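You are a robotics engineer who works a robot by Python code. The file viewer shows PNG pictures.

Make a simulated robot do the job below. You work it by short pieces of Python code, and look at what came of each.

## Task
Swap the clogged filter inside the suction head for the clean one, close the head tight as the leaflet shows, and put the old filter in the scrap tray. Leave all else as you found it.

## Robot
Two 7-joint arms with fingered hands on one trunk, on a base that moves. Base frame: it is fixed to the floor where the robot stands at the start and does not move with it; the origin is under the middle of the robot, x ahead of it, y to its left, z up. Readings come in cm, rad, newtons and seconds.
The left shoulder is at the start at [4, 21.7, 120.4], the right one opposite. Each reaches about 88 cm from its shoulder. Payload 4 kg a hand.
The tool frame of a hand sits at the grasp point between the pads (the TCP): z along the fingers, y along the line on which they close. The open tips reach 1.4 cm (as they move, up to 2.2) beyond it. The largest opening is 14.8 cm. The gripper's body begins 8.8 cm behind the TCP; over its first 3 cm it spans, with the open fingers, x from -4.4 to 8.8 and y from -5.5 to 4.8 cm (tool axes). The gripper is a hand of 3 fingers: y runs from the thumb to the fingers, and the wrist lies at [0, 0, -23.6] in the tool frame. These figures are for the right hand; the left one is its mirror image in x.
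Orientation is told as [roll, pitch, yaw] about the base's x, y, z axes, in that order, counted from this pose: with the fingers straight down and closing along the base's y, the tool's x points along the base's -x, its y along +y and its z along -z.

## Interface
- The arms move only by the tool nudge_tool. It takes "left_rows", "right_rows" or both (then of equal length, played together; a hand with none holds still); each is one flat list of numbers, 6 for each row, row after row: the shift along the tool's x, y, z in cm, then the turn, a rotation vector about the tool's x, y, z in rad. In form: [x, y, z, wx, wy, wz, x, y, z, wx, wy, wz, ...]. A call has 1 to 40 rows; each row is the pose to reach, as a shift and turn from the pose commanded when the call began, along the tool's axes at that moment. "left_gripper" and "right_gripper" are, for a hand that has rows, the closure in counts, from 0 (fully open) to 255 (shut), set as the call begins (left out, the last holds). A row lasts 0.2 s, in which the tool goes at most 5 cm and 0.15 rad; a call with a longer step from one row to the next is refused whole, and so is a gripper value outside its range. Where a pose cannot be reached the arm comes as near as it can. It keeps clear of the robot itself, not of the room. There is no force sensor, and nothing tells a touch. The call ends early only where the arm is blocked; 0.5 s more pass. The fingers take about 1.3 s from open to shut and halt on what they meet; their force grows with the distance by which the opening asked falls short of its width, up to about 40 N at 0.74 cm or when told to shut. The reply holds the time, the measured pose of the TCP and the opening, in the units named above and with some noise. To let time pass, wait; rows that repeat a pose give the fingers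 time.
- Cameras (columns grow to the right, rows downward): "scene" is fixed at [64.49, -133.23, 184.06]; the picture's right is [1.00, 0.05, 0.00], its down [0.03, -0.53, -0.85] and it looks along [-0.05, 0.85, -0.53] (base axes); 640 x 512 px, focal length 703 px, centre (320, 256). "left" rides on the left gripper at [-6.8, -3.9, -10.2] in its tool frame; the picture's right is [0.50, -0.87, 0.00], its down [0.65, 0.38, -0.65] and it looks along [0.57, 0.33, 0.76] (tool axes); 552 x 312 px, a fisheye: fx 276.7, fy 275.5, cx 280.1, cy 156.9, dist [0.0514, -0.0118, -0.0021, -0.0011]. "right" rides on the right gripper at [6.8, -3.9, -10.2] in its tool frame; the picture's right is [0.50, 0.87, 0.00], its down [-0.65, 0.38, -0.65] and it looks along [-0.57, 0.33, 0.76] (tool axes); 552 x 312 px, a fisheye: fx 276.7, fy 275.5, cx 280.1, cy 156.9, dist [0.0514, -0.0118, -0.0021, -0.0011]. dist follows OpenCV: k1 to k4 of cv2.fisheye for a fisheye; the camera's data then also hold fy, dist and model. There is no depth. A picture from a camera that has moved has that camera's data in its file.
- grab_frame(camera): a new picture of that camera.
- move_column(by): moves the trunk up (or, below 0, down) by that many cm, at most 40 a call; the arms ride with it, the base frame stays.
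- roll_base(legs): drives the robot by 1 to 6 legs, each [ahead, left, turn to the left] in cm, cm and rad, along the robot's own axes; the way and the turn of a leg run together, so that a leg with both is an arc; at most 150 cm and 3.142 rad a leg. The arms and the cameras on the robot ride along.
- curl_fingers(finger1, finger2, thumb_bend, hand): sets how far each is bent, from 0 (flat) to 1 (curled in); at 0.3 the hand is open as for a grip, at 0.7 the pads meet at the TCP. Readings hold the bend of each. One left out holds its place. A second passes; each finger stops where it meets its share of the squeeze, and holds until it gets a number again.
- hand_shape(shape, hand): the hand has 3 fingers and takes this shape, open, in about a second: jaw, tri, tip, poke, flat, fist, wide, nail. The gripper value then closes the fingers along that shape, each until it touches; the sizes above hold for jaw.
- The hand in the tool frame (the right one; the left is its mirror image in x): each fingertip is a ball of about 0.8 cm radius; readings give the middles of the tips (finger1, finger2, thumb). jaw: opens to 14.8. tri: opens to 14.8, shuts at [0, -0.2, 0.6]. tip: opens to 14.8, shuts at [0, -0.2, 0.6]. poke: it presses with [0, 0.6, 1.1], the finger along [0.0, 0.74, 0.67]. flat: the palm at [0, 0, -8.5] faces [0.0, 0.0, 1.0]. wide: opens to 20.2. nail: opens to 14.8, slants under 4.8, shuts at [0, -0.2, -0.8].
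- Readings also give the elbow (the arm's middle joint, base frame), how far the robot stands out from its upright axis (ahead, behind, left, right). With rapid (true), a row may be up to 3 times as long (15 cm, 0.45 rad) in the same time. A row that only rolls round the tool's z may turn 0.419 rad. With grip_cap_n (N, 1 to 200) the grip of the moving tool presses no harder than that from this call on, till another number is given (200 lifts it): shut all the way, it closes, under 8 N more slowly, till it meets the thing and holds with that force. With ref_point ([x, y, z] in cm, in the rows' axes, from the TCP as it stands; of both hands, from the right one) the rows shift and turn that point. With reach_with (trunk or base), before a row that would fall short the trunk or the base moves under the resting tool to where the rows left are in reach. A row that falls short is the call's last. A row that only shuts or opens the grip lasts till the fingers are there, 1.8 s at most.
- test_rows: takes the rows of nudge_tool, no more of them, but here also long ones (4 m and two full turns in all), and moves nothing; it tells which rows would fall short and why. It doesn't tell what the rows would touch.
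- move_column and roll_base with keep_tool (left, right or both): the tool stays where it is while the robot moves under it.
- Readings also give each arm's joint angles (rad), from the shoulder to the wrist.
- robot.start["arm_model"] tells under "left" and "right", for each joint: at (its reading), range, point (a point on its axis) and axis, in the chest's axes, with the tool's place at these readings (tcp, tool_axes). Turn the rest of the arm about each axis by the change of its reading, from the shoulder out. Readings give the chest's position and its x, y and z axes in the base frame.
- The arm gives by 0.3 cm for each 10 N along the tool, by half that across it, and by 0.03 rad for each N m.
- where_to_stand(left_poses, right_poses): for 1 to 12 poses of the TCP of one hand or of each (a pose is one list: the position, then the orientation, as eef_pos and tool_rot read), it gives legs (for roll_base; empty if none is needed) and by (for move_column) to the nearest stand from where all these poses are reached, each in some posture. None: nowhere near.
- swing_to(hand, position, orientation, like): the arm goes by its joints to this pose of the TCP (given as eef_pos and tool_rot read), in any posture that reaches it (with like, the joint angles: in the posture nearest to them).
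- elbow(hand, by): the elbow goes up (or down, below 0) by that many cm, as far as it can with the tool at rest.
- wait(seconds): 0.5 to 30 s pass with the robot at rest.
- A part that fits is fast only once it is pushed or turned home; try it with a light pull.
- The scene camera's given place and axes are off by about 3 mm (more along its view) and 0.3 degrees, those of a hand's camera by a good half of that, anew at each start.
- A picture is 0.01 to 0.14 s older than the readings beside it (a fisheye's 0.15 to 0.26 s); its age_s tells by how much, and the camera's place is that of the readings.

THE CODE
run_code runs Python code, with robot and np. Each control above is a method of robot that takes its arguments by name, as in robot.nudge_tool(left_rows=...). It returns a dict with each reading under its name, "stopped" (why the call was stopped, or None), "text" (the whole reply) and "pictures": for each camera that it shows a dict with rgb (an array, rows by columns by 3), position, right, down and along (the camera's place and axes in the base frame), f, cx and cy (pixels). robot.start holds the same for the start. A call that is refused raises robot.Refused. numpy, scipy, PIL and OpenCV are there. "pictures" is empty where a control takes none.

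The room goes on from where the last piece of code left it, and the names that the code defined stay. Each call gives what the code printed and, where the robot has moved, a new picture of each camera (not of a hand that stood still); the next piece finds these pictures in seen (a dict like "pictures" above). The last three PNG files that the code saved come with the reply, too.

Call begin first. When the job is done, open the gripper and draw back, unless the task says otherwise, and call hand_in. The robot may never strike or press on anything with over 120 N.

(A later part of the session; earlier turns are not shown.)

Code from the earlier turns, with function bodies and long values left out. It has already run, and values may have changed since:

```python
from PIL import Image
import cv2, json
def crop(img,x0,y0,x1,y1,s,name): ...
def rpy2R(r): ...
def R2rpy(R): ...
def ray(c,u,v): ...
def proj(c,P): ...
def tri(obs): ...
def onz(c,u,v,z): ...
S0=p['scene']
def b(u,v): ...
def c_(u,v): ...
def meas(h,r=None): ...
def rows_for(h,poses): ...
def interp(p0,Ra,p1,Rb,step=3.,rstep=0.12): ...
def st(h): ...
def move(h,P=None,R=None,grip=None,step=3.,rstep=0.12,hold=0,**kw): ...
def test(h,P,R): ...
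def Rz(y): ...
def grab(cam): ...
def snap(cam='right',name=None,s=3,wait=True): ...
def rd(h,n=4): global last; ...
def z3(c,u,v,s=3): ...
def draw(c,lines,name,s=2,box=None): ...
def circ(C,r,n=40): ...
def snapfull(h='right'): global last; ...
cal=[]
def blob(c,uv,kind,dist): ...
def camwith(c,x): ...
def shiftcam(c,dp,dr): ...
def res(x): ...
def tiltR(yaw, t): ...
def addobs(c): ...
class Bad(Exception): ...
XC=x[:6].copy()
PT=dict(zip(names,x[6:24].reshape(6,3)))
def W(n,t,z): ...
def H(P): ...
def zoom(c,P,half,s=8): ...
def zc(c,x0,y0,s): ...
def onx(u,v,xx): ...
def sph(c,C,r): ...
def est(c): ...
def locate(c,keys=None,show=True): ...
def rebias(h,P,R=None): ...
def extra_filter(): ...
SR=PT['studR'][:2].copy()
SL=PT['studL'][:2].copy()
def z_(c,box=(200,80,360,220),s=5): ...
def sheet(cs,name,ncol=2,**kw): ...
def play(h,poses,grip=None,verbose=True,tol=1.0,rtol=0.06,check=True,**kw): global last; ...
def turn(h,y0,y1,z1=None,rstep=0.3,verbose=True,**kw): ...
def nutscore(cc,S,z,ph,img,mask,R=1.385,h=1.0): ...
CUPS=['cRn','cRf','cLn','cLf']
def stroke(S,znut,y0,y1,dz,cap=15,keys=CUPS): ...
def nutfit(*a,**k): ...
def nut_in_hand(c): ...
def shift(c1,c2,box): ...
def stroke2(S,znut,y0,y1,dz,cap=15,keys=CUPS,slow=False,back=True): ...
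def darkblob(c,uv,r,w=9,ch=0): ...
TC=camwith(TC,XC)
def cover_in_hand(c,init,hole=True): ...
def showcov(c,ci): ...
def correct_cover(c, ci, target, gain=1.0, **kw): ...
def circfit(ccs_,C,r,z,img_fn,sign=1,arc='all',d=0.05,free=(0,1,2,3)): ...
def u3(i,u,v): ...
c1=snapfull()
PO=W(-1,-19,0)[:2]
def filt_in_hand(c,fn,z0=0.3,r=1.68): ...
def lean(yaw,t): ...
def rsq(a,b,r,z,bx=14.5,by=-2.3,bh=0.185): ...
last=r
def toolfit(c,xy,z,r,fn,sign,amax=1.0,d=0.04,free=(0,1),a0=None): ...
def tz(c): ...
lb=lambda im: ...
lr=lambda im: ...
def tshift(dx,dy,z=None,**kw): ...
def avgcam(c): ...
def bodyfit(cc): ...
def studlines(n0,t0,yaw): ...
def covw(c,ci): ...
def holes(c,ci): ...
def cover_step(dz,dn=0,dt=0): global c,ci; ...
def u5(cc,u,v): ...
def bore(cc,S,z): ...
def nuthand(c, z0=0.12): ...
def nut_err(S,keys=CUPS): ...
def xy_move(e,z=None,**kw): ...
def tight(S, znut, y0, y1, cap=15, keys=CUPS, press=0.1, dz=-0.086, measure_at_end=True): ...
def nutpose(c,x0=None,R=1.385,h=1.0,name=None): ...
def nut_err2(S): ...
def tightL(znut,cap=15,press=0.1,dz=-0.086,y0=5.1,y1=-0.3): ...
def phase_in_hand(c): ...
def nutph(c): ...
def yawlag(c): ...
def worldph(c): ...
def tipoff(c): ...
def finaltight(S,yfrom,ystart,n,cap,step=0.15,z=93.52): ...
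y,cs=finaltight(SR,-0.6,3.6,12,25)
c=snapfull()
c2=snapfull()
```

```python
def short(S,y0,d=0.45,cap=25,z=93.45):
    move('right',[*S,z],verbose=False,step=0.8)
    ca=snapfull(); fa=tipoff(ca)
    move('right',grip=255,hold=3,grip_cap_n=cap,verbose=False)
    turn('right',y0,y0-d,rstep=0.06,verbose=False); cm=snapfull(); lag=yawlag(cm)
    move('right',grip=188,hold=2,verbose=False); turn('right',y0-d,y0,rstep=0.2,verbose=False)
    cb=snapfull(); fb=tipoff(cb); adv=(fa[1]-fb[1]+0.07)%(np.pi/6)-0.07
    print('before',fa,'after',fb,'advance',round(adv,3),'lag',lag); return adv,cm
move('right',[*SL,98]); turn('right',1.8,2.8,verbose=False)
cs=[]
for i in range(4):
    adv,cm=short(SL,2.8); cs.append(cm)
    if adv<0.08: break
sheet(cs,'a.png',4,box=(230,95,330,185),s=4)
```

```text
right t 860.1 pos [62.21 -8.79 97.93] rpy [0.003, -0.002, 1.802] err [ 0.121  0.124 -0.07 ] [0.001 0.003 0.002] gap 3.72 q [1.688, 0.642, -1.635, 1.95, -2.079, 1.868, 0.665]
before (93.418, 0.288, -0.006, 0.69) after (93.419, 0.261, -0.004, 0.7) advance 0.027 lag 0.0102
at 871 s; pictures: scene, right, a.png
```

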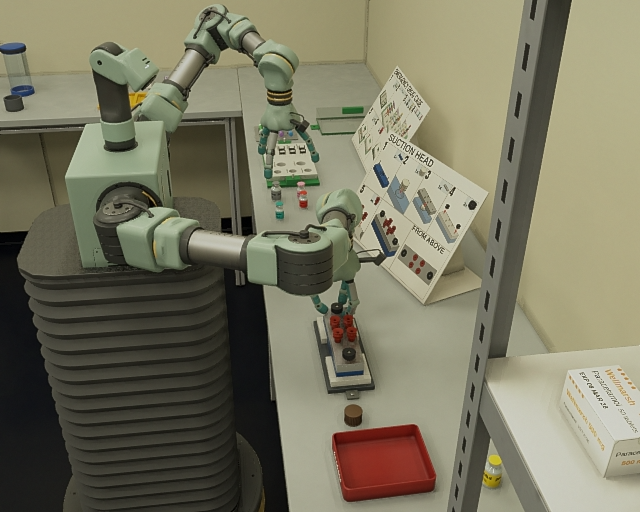

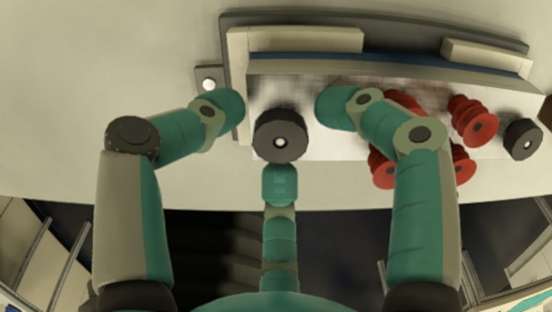

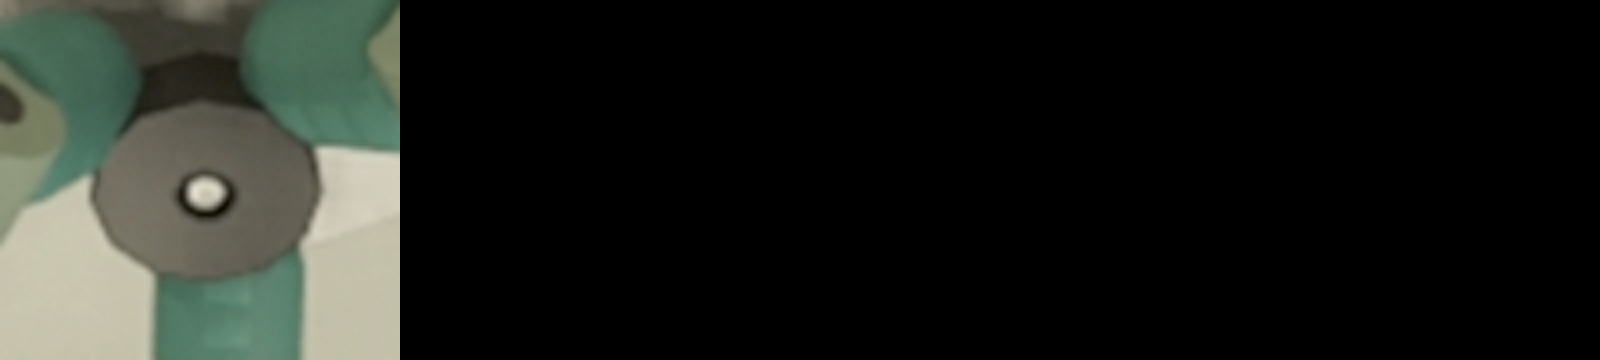

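```python
tshift(0,0,97,step=1,verbose=False); move('right',[*SR,97],verbose=False)
adv,cm=short(SR,2.8)
move('right',[64.9,-24.03,98.6],step=1,verbose=False); move('right',grip=0,hold=2,verbose=False)
def tipoff2(c,S):
    cc=avgcam(c); b_=blob(c,proj(cc,[*S,93.33]),'s',np.linalg.norm(cc['position']-[*S,93.33]))
    if b_ is None: return np.nan
    P=onz(cc,*b_,93.33); return nutfit(cc,P[:2],93.4,0.25)[0]
y=2.8; D=[]
for i,y1 in ((5,3.9),(4,3.0),(3,2.1),(2,1.2),(1,0.3),(0,-0.6)):
    turn('right',y,y1,verbose=False); y=y1; c=snapfull(); D.append((tipoff2(cal[i],SR),tipoff2(c,SR)))
print('R start, now',np.array(D),np.nanmean(np.diff(D),0))
turn('right',y,-0.3,verbose=False); y=-0.3; move('right',[62.1,-9.1,99.05],verbose=False); D=[]
for i,y1 in ((12,-0.3),(8,1.3),(7,3.3)):
    if y1!=y: turn('right',y,y1,verbose=False)
    y=y1; c=snapfull(); D.append((tipoff2(cal[i],SL),tipoff2(c,SL)))
print('L start, now',np.array(D),np.nanmean(np.diff(D),0))
```

```text
before (93.397, 0.485, -0.02, 0.61) after (93.407, 0.478, -0.012, 0.65) advance 0.007 lag 0.0042
R start, now [[93.392 93.38 ]
 [93.388 93.374]
 [93.381 93.382]
 [93.409 93.357]
 [93.394 93.416]
 [93.394 93.373]] [-0.013]
L start, now [[93.404 93.386]
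 [93.432 93.403]
 [93.372 93.36 ]] [-0.02]
at 906 s; pictures: scene, right
```

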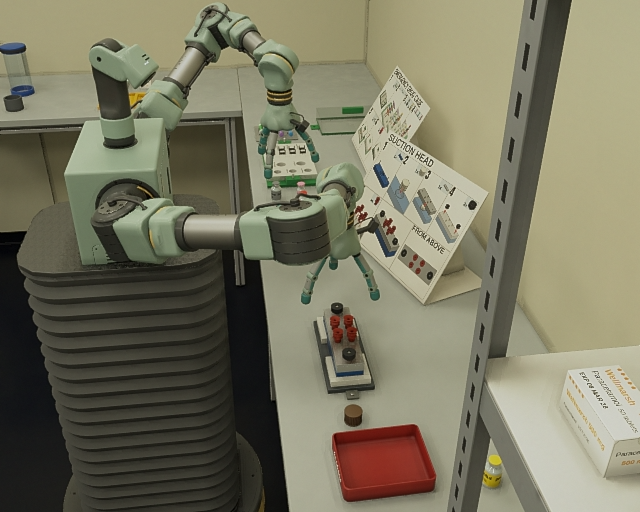

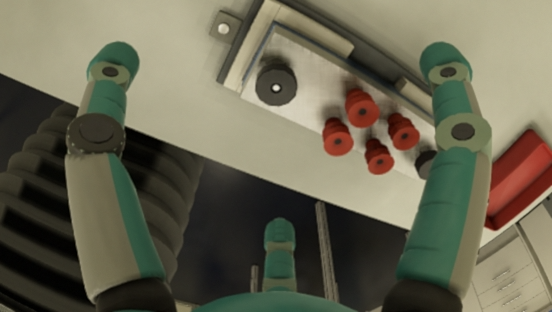

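```python
turn('right',3.3,-0.33,verbose=False); move('right',[*PO,98],grip=168); move('right',[*PO,91.5],step=1.5)
c=snapfull(); ft=toolfit(c,(0,0),tz(c)-88.55,1.72,lb,1,3.1); print(ft)
assert np.linalg.norm(ft[:2])<0.5
tshift(ft[0],ft[1],88.7,step=0.6)
move('right',grip=255,hold=3,grip_cap_n=10); c1=snapfull(); print(c1['F'].tolist())
tshift(0,0,94,step=1); c2=snapfull()
sheet([c,c2],'a.png',2,box=(180,30,380,210),s=4)
```

```text
right t 912.9 pos [ 66.21 -35.37  98.21] rpy [-0.001, 0.001, -0.334] err [0.069 0.052 0.21 ] [-0.001  0.001 -0.004] gap 5.08 q [1.553, 1.216, -1.468, 1.812, -2.239, 2.035, 2.009]
right t 914.3 pos [ 66.21 -35.36  91.41] rpy [-0.001, 0.001, -0.334] err [ 0.069  0.062 -0.09 ] [-0.001  0.001 -0.004] gap 5.08 q [1.377, 1.211, -1.47, 1.801, -2.231, 1.822, 2.11]
[ 1.309 -0.671  2.965  1.72 ]
Traceback (most recent call last):
  File "code90", line 4, in <module>
    assert np.linalg.norm(ft[:2])<0.5
           ^^^^^^^^^^^^^^^^^^^^^^^^^^
AssertionError
at 915 s; pictures: scene, right
```

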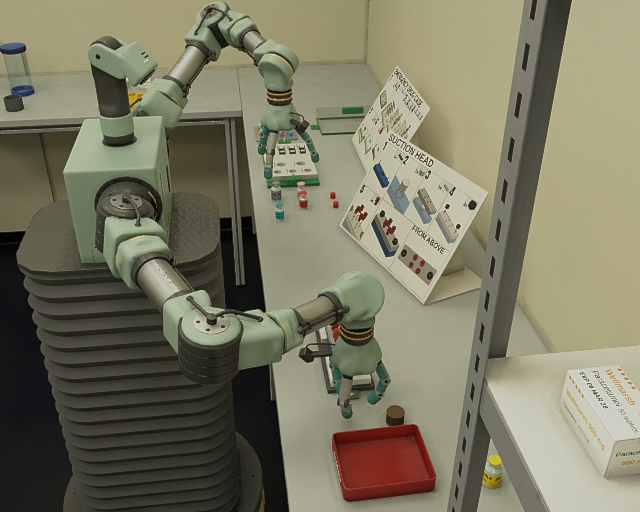

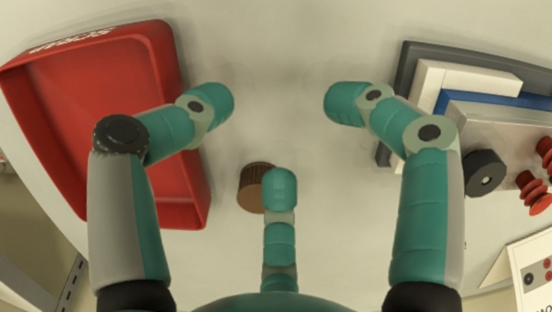

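```python
cc=avgcam(c); print(onz(cc,256,197,88.55),H(onz(cc,256,197,88.55)))
tshift(0,0,96,step=1.5,verbose=False)
G=onz(cc,256,197,88.55)[:2]
move('right',[*G,96],verbose=False); move('right',[*G,93],step=1)
c=snapfull(); ft=toolfit(c,(0,0),tz(c)-88.55,1.72,lb,1,3.1); print(ft)
robot.wait(seconds=2); c2=snapfull(); print('still?',shift(c,c2,(240,55,320,135)))
sc=grab('scene')
Image.fromarray(np.hstack([cv2.resize(q['rgb'][100:512,240:540],None,fx=2.5,fy=2.5,interpolation=cv2.INTER_CUBIC) for q in (S0,sc)])).save('b.png')
cq=dict(TC); cq['rgb']=c['rgb']; draw(cq,[(circ(ft[:3],1.72),(255,0,0))],'a.png',3)
```

```text
[ 73.761 -35.575  88.55 ] [  6.456 -20.582  88.55 ]
right t 917.9 pos [ 73.89 -35.59  92.99] rpy [-0.001, 0.001, -0.334] err [ 0.129 -0.015 -0.01 ] [-0.001  0.001 -0.004] gap 5.08 q [1.44, 1.04, -1.466, 1.45, -2.241, 1.888, 1.894]
[-0.026  0.149  4.515  1.72 ]
still? [ 0.11 -0.07]
at 921 s; pictures: scene, right, b.png, a.png
```

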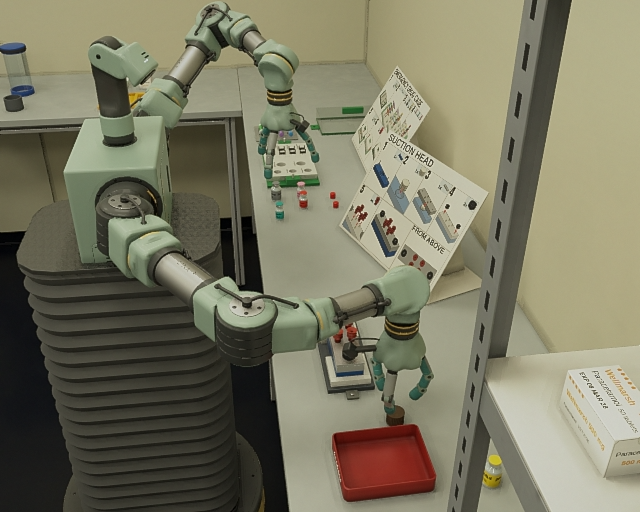

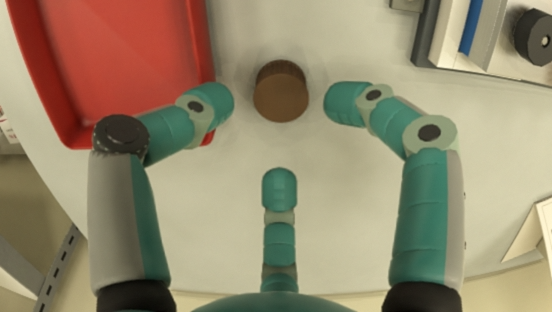

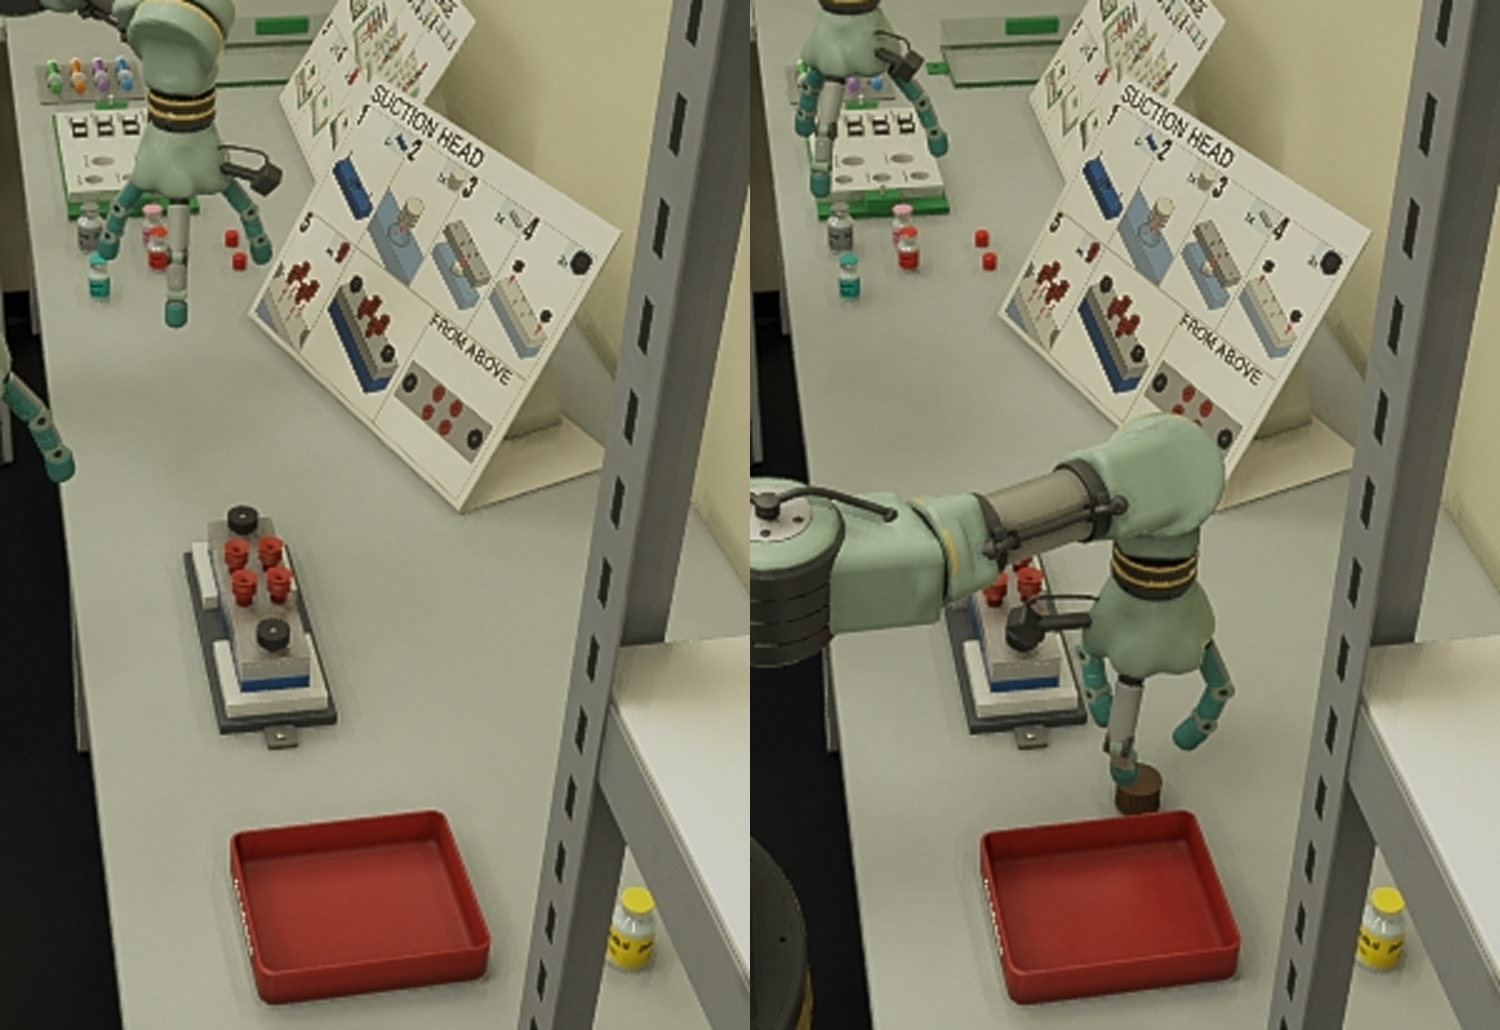

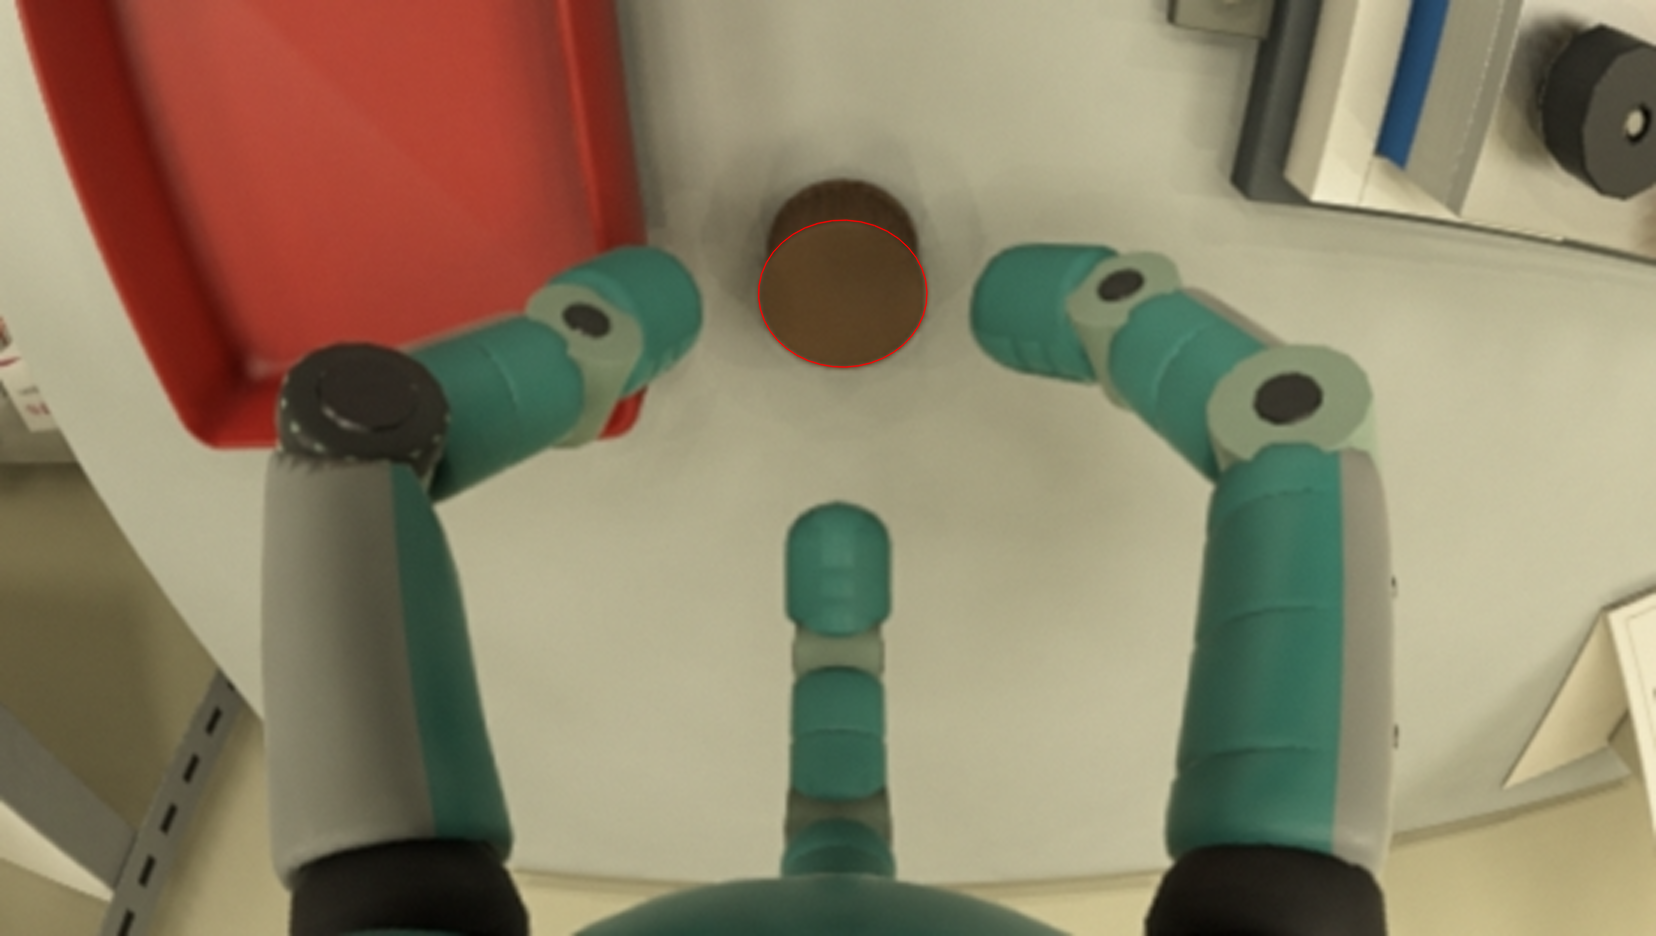

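```python
tshift(ft[0],ft[1],verbose=False); turn('right',-0.33,1.236,verbose=False); tshift(0,0,90.8,step=1,verbose=False)
c=snapfull(); ft=toolfit(c,(0,0),tz(c)-88.55,1.72,lb,1,3.1); print(ft)
assert np.linalg.norm(ft[:2])<0.4
tshift(ft[0],ft[1],88.7,step=0.6)
c0_=snapfull()
move('right',grip=255,hold=3,grip_cap_n=10); c1=snapfull(); print(c1['F'].tolist())
tshift(0,0,94,step=1); c2=snapfull()
sheet([c,c0_,c2],'a.png',3,box=(200,30,360,210),s=3)
```

```text
[ 0.093 -0.315  2.275  1.72 ]
right t 925.7 pos [ 74.05 -35.6   88.73] rpy [0.003, 0.002, 1.235] err [-0.052  0.033  0.03 ] [-0.001  0.003 -0.001] gap 5.08 q [1.459, 1.026, -1.637, 1.414, -2.114, 1.681, 0.408]
right t 927.9 pos [ 74.04 -35.61  88.76] rpy [0.001, 0.002, 1.235] err [-0.062  0.023  0.06 ] [-0.002  0.002 -0.001] gap 2.96 q [1.459, 1.026, -1.637, 1.414, -2.114, 1.681, 0.408]
[[1.83, 1.14, 0.56], [-2.09, 1.25, 0.58], [-0.01, -2.27, 0.52]]
right t 930.2 pos [ 74.02 -35.53  94.14] rpy [0.001, 0.002, 1.235] err [-0.082  0.103  0.14 ] [-0.002  0.002 -0.001] gap 2.96 q [1.578, 1.037, -1.649, 1.44, -2.128, 1.81, 0.36]
at 931 s; pictures: scene, right, a.png
```

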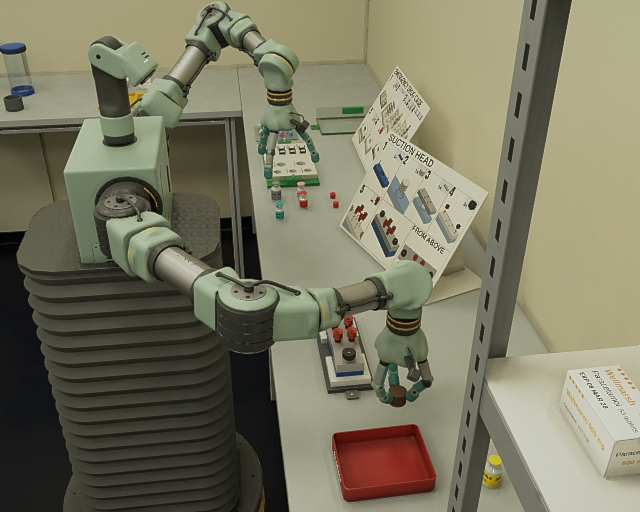

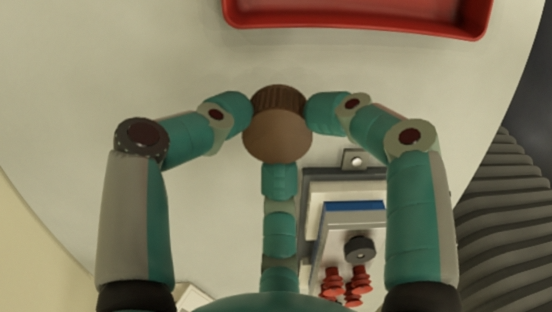

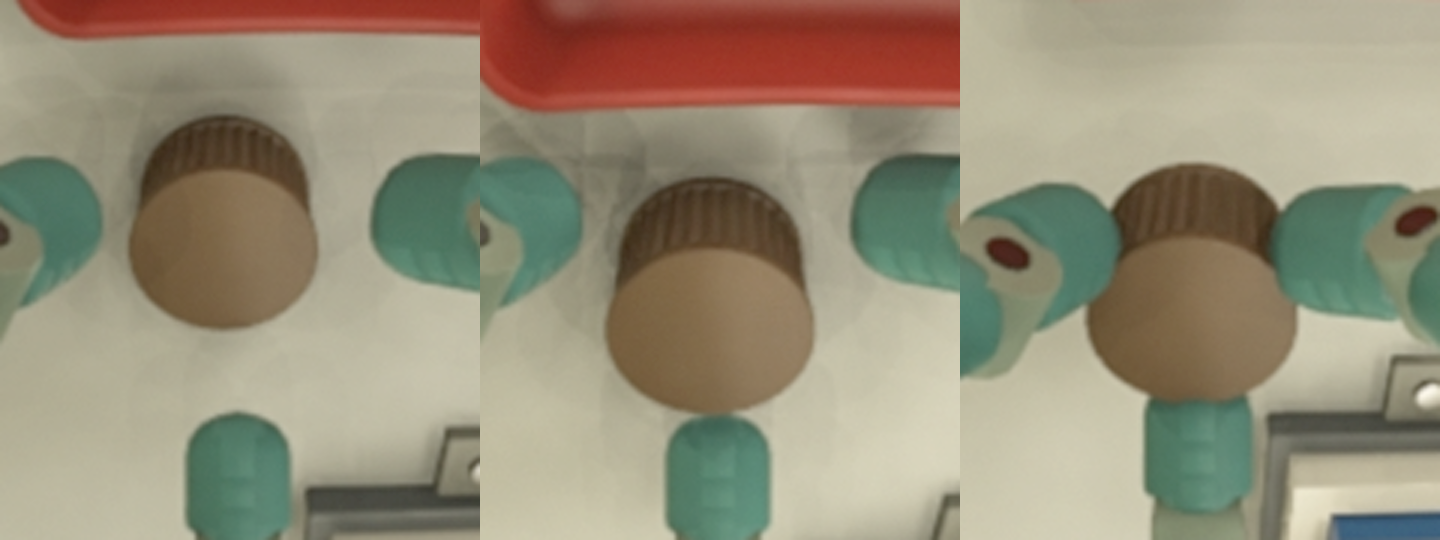

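```python
turn('right',1.236,-0.33,verbose=False)
PT_=W(2,-31.5,0)[:2]
move('right',[*PT_,94],step=2); c=snapfull(); cc=avgcam(c)
draw(cc,[(circ([*PT_,86.2],4.3),(255,255,0))],'a.png',2)
move('right',[*PT_,89.6],step=0.8)
for z in (89.25,89.05,88.85,88.65):
    move('right',[*PT_,z],verbose=False); c=snapfull(); print(z,tz(c))
    if tz(c)>z+0.2: break
```

```text
right t 934.1 pos [ 71.46 -47.28  94.03] rpy [0.004, 0.002, -0.327] err [ 0.024 -0.145  0.03 ] [0.004 0.001 0.003] gap 3.02 q [1.454, 1.227, -1.477, 1.354, -2.203, 1.873, 1.614]
right t 936.3 pos [ 71.4  -47.08  89.6 ] rpy [0.003, 0.002, -0.327] err [-0.036  0.055  0.   ] [0.003 0.001 0.003] gap 3.02 q [1.34, 1.21, -1.456, 1.333, -2.162, 1.745, 1.669]
89.25 89.32908313399184
89.05 89.18284077914562
88.85 89.12681019546326
at 940 s; pictures: scene, right, a.png
```

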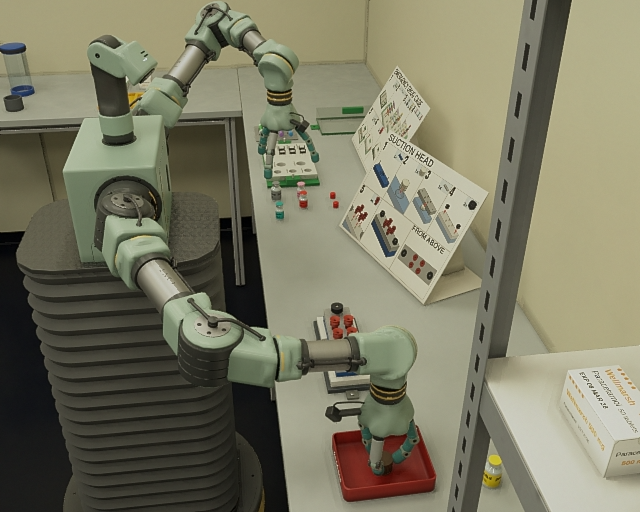

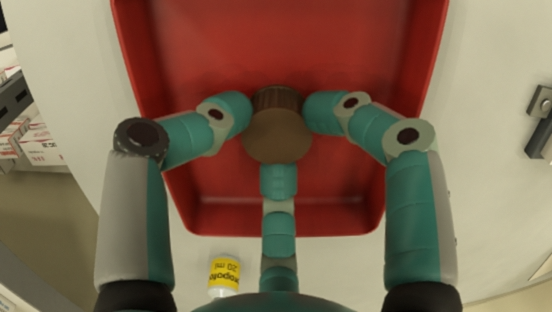

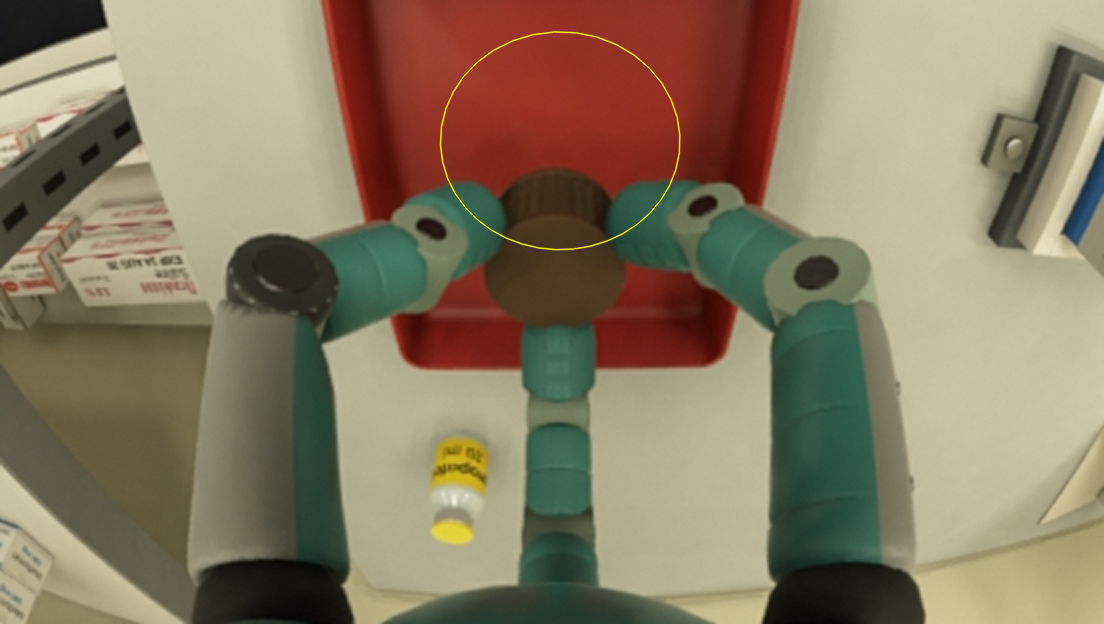

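```python
move('right',[*PT_,89.05],verbose=False); move('right',grip=168,hold=2); move('right',[*PT_,93],step=1,verbose=False); move('right',[*PT_,101],verbose=False)
move('right',[62,-17,102],grip=0)
move('right',[60.3,-17.1,100],tiltR(-0.33,0.44)); cz=snapfull()
ci_=[camwith(cal[-2],XC),avgcam(cz)]
cc=locate(cz,CUPS)[2]
print({k:np.round(np.array(blob(cz,proj(cc,PT[k]),k[0],np.linalg.norm(PT[k]-cc['position'])) or [np.nan]*2)-proj(cc,PT[k]),2) for k in PT})
sheet([cal[-2],cz],'a.png',1,box=(110,0,450,130),s=4)
```

```text
right t 941.7 pos [ 71.33 -47.14  88.94] rpy [0.0, 0.003, -0.325] err [-0.106 -0.005 -0.11 ] [0.001 0.003 0.005] gap 4.92 q [1.325, 1.21, -1.454, 1.333, -2.159, 1.73, 1.676]
right t 947.6 pos [ 61.9  -17.1  102.16] rpy [0.0, 0.003, -0.327] err [-0.1  -0.1   0.16] [0.001 0.003 0.003] gap 14.76 q [1.573, 0.855, -1.36, 2.03, -2.25, 2.192, 2.496]
right t 949.1 pos [ 60.23 -17.21 100.02] rpy [0.23, -0.381, -0.375] err [-0.07 -0.11  0.02] [-0.001 -0.002 -0.001] gap 14.76 q [1.443, 0.972, -1.337, 2.485, -2.649, 2.051, 2.859]
vis ['cRn', 'cRf', 'cLn', 'cLf'] TCP [ 60.301 -17.09   99.96 ] read [ 60.25 -17.23  99.99] cmd [ 60.3 -17.1 100. ] rpy [ 0.23  -0.381 -0.376] res 0.11198103840234808
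{'studR': array([ 0.48, -0.96]), 'studL': array([ 0.69, -0.74]), 'cRn': array([ 0.05, -0.07]), 'cRf': array([-0.02,  0.02]), 'cLn': array([0.04, 0.02]), 'cLf': array([-0.11,  0.02])}
at 950 s; pictures: scene, right, a.png
```

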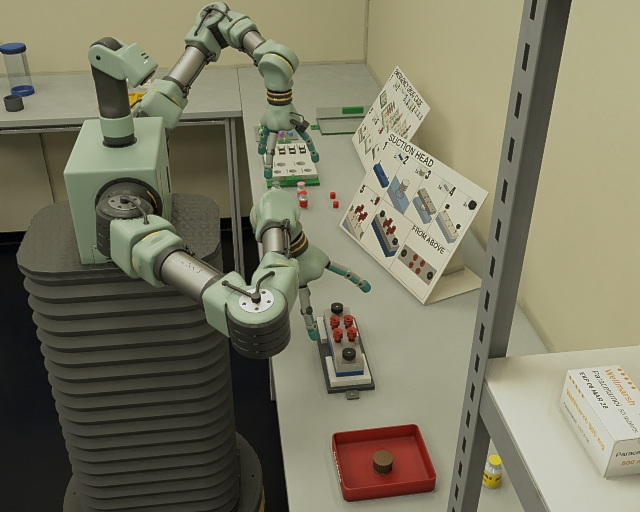

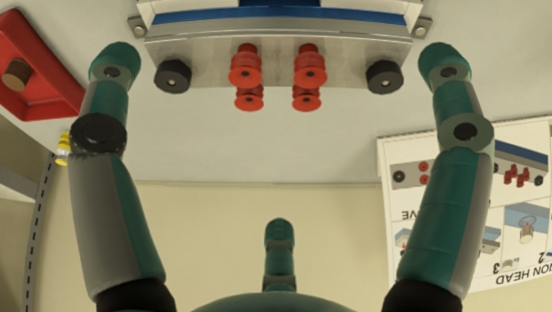

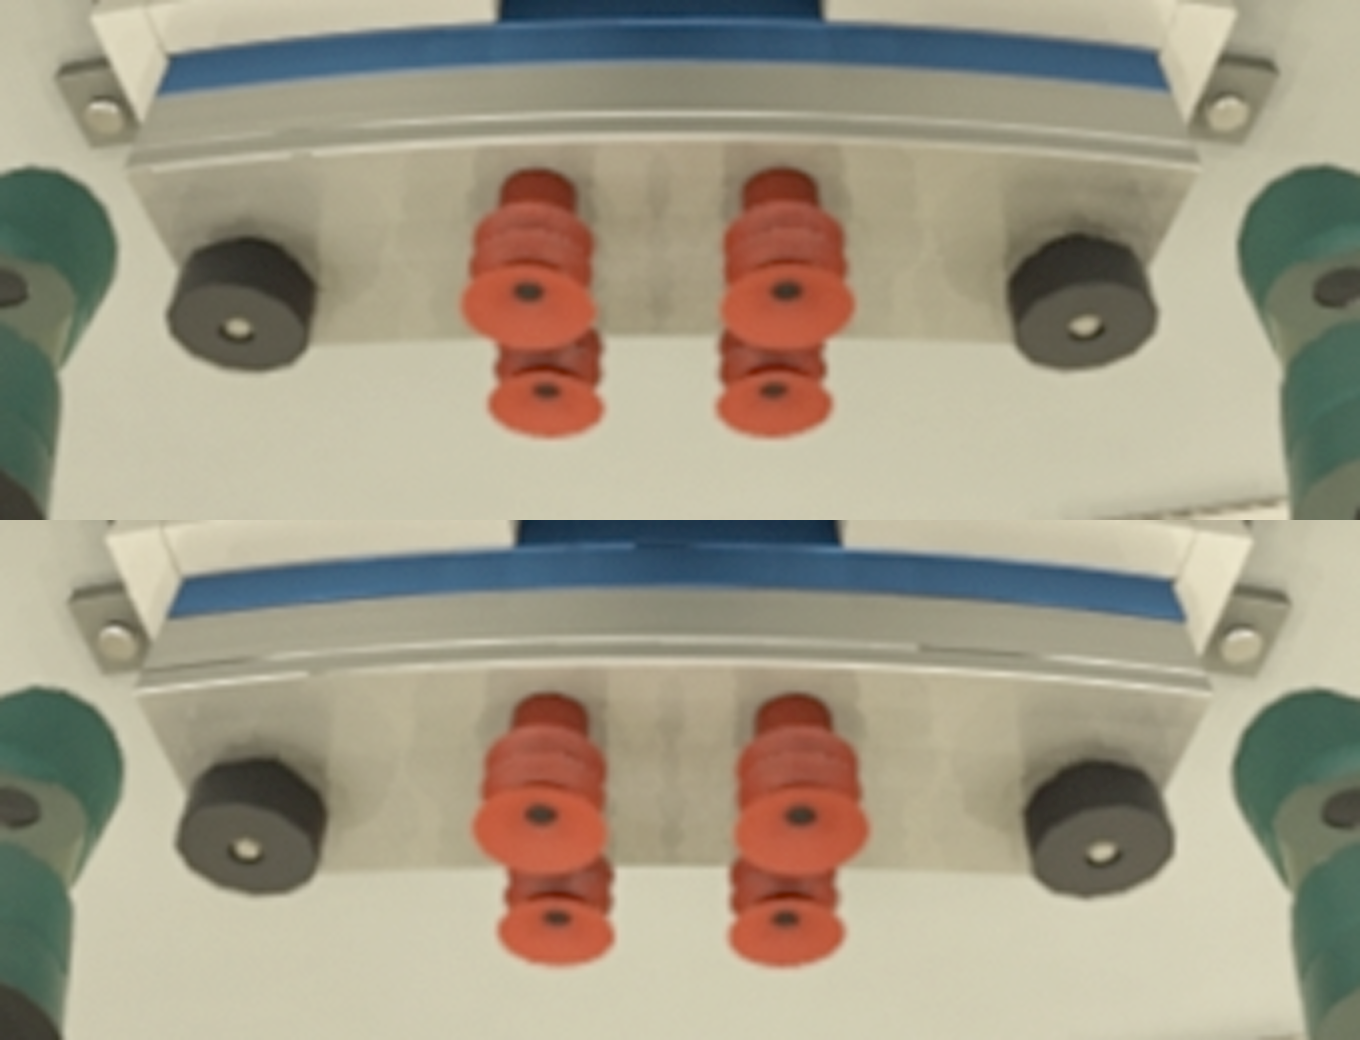

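```python
move('right',[61,-18,106],Rz(-0.2)); move('right',[56,-36,113],Rz(0))
last=robot.wait(seconds=3); sc=grab('scene'); print(last['right_finger_gap'],last['left_finger_gap'],last['right_eef_pos'],last['left_eef_pos'])
Image.fromarray(np.hstack([cv2.resize(q['rgb'][100:512,240:540],None,fx=2.5,fy=2.5,interpolation=cv2.INTER_CUBIC) for q in (S0,sc)])).save('b.png')
```

```text
right t 950.9 pos [ 61.03 -17.98 105.86] rpy [-0.005, 0.002, -0.198] err [ 0.03  0.02 -0.14] [-0.005  0.003  0.002] gap 14.76 q [1.674, 0.876, -1.365, 2.037, -2.192, 2.253, 2.335]
right t 953.5 pos [ 55.92 -35.99 113.05] rpy [0.003, -0.003, -0.005] err [-0.08  0.01  0.05] [ 0.003 -0.003 -0.005] gap 14.76 q [2.072, 1.337, -1.546, 2.049, -2.251, 2.562, 1.511]
14.76 14.77 [55.9, -35.98, 113.06] [46.92, 26.0, 111.99]
at 957 s; pictures: scene, right, b.png
```

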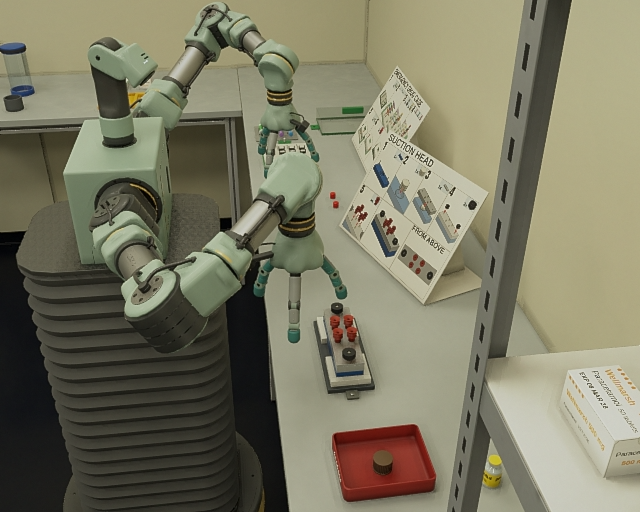

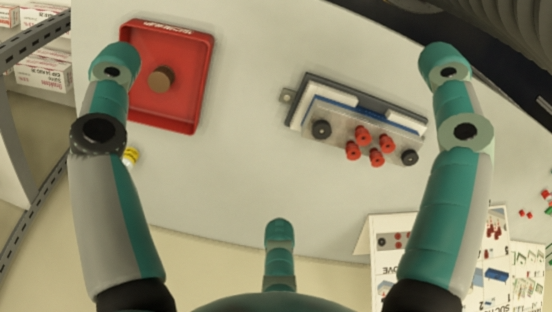

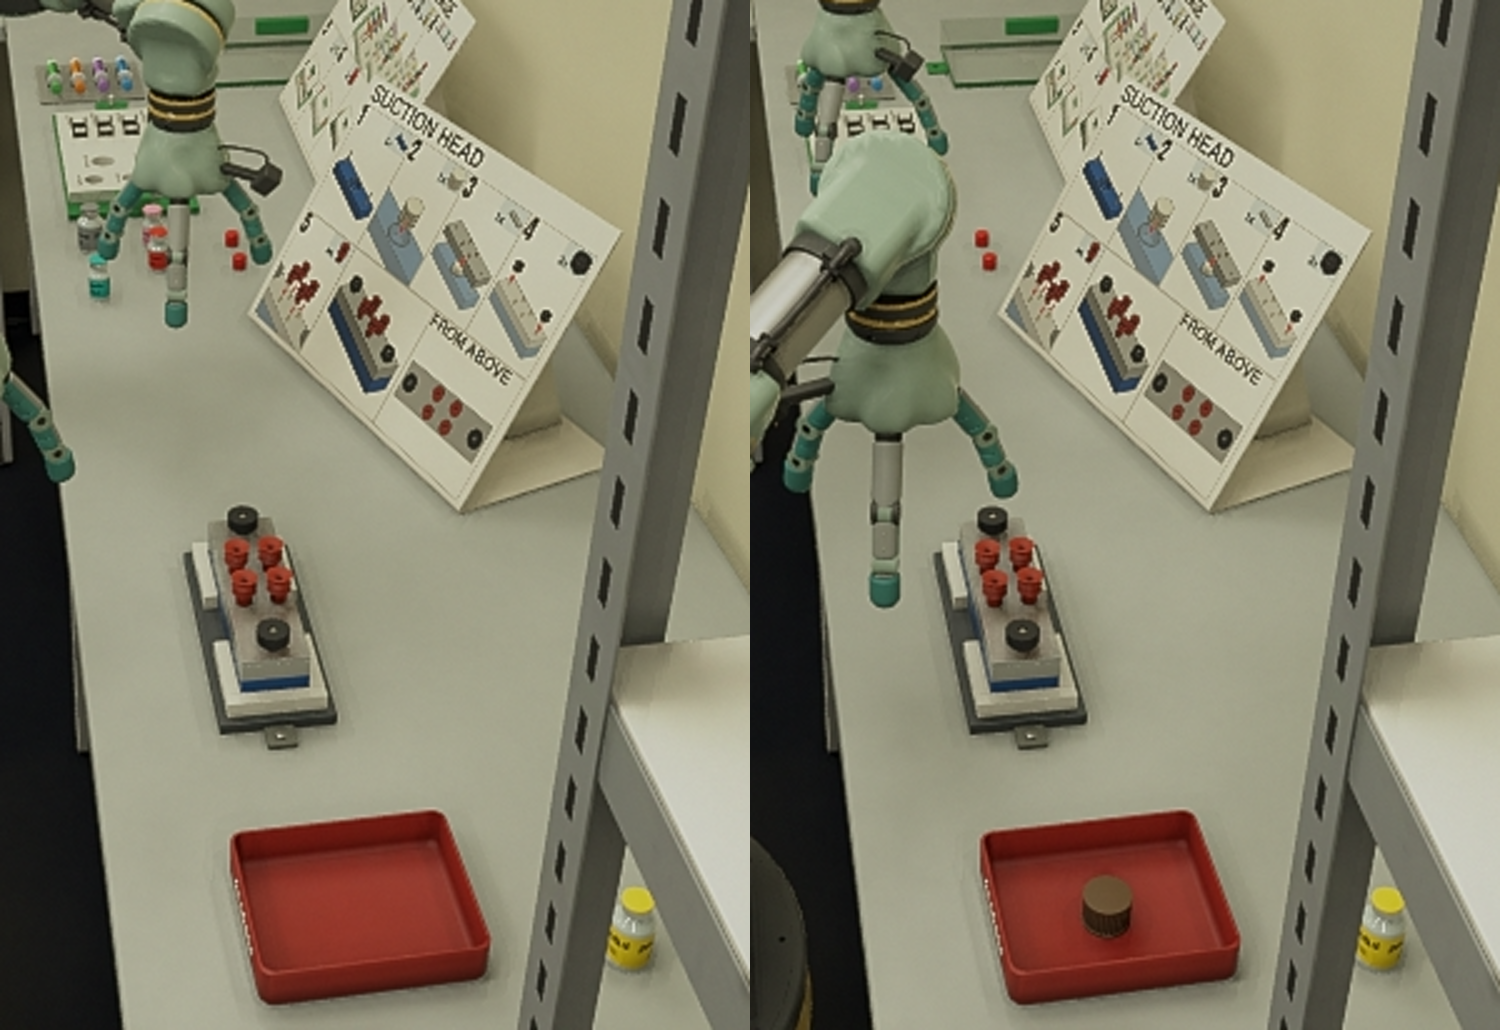

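Request:
hand_in()

```text
Handed in.
```

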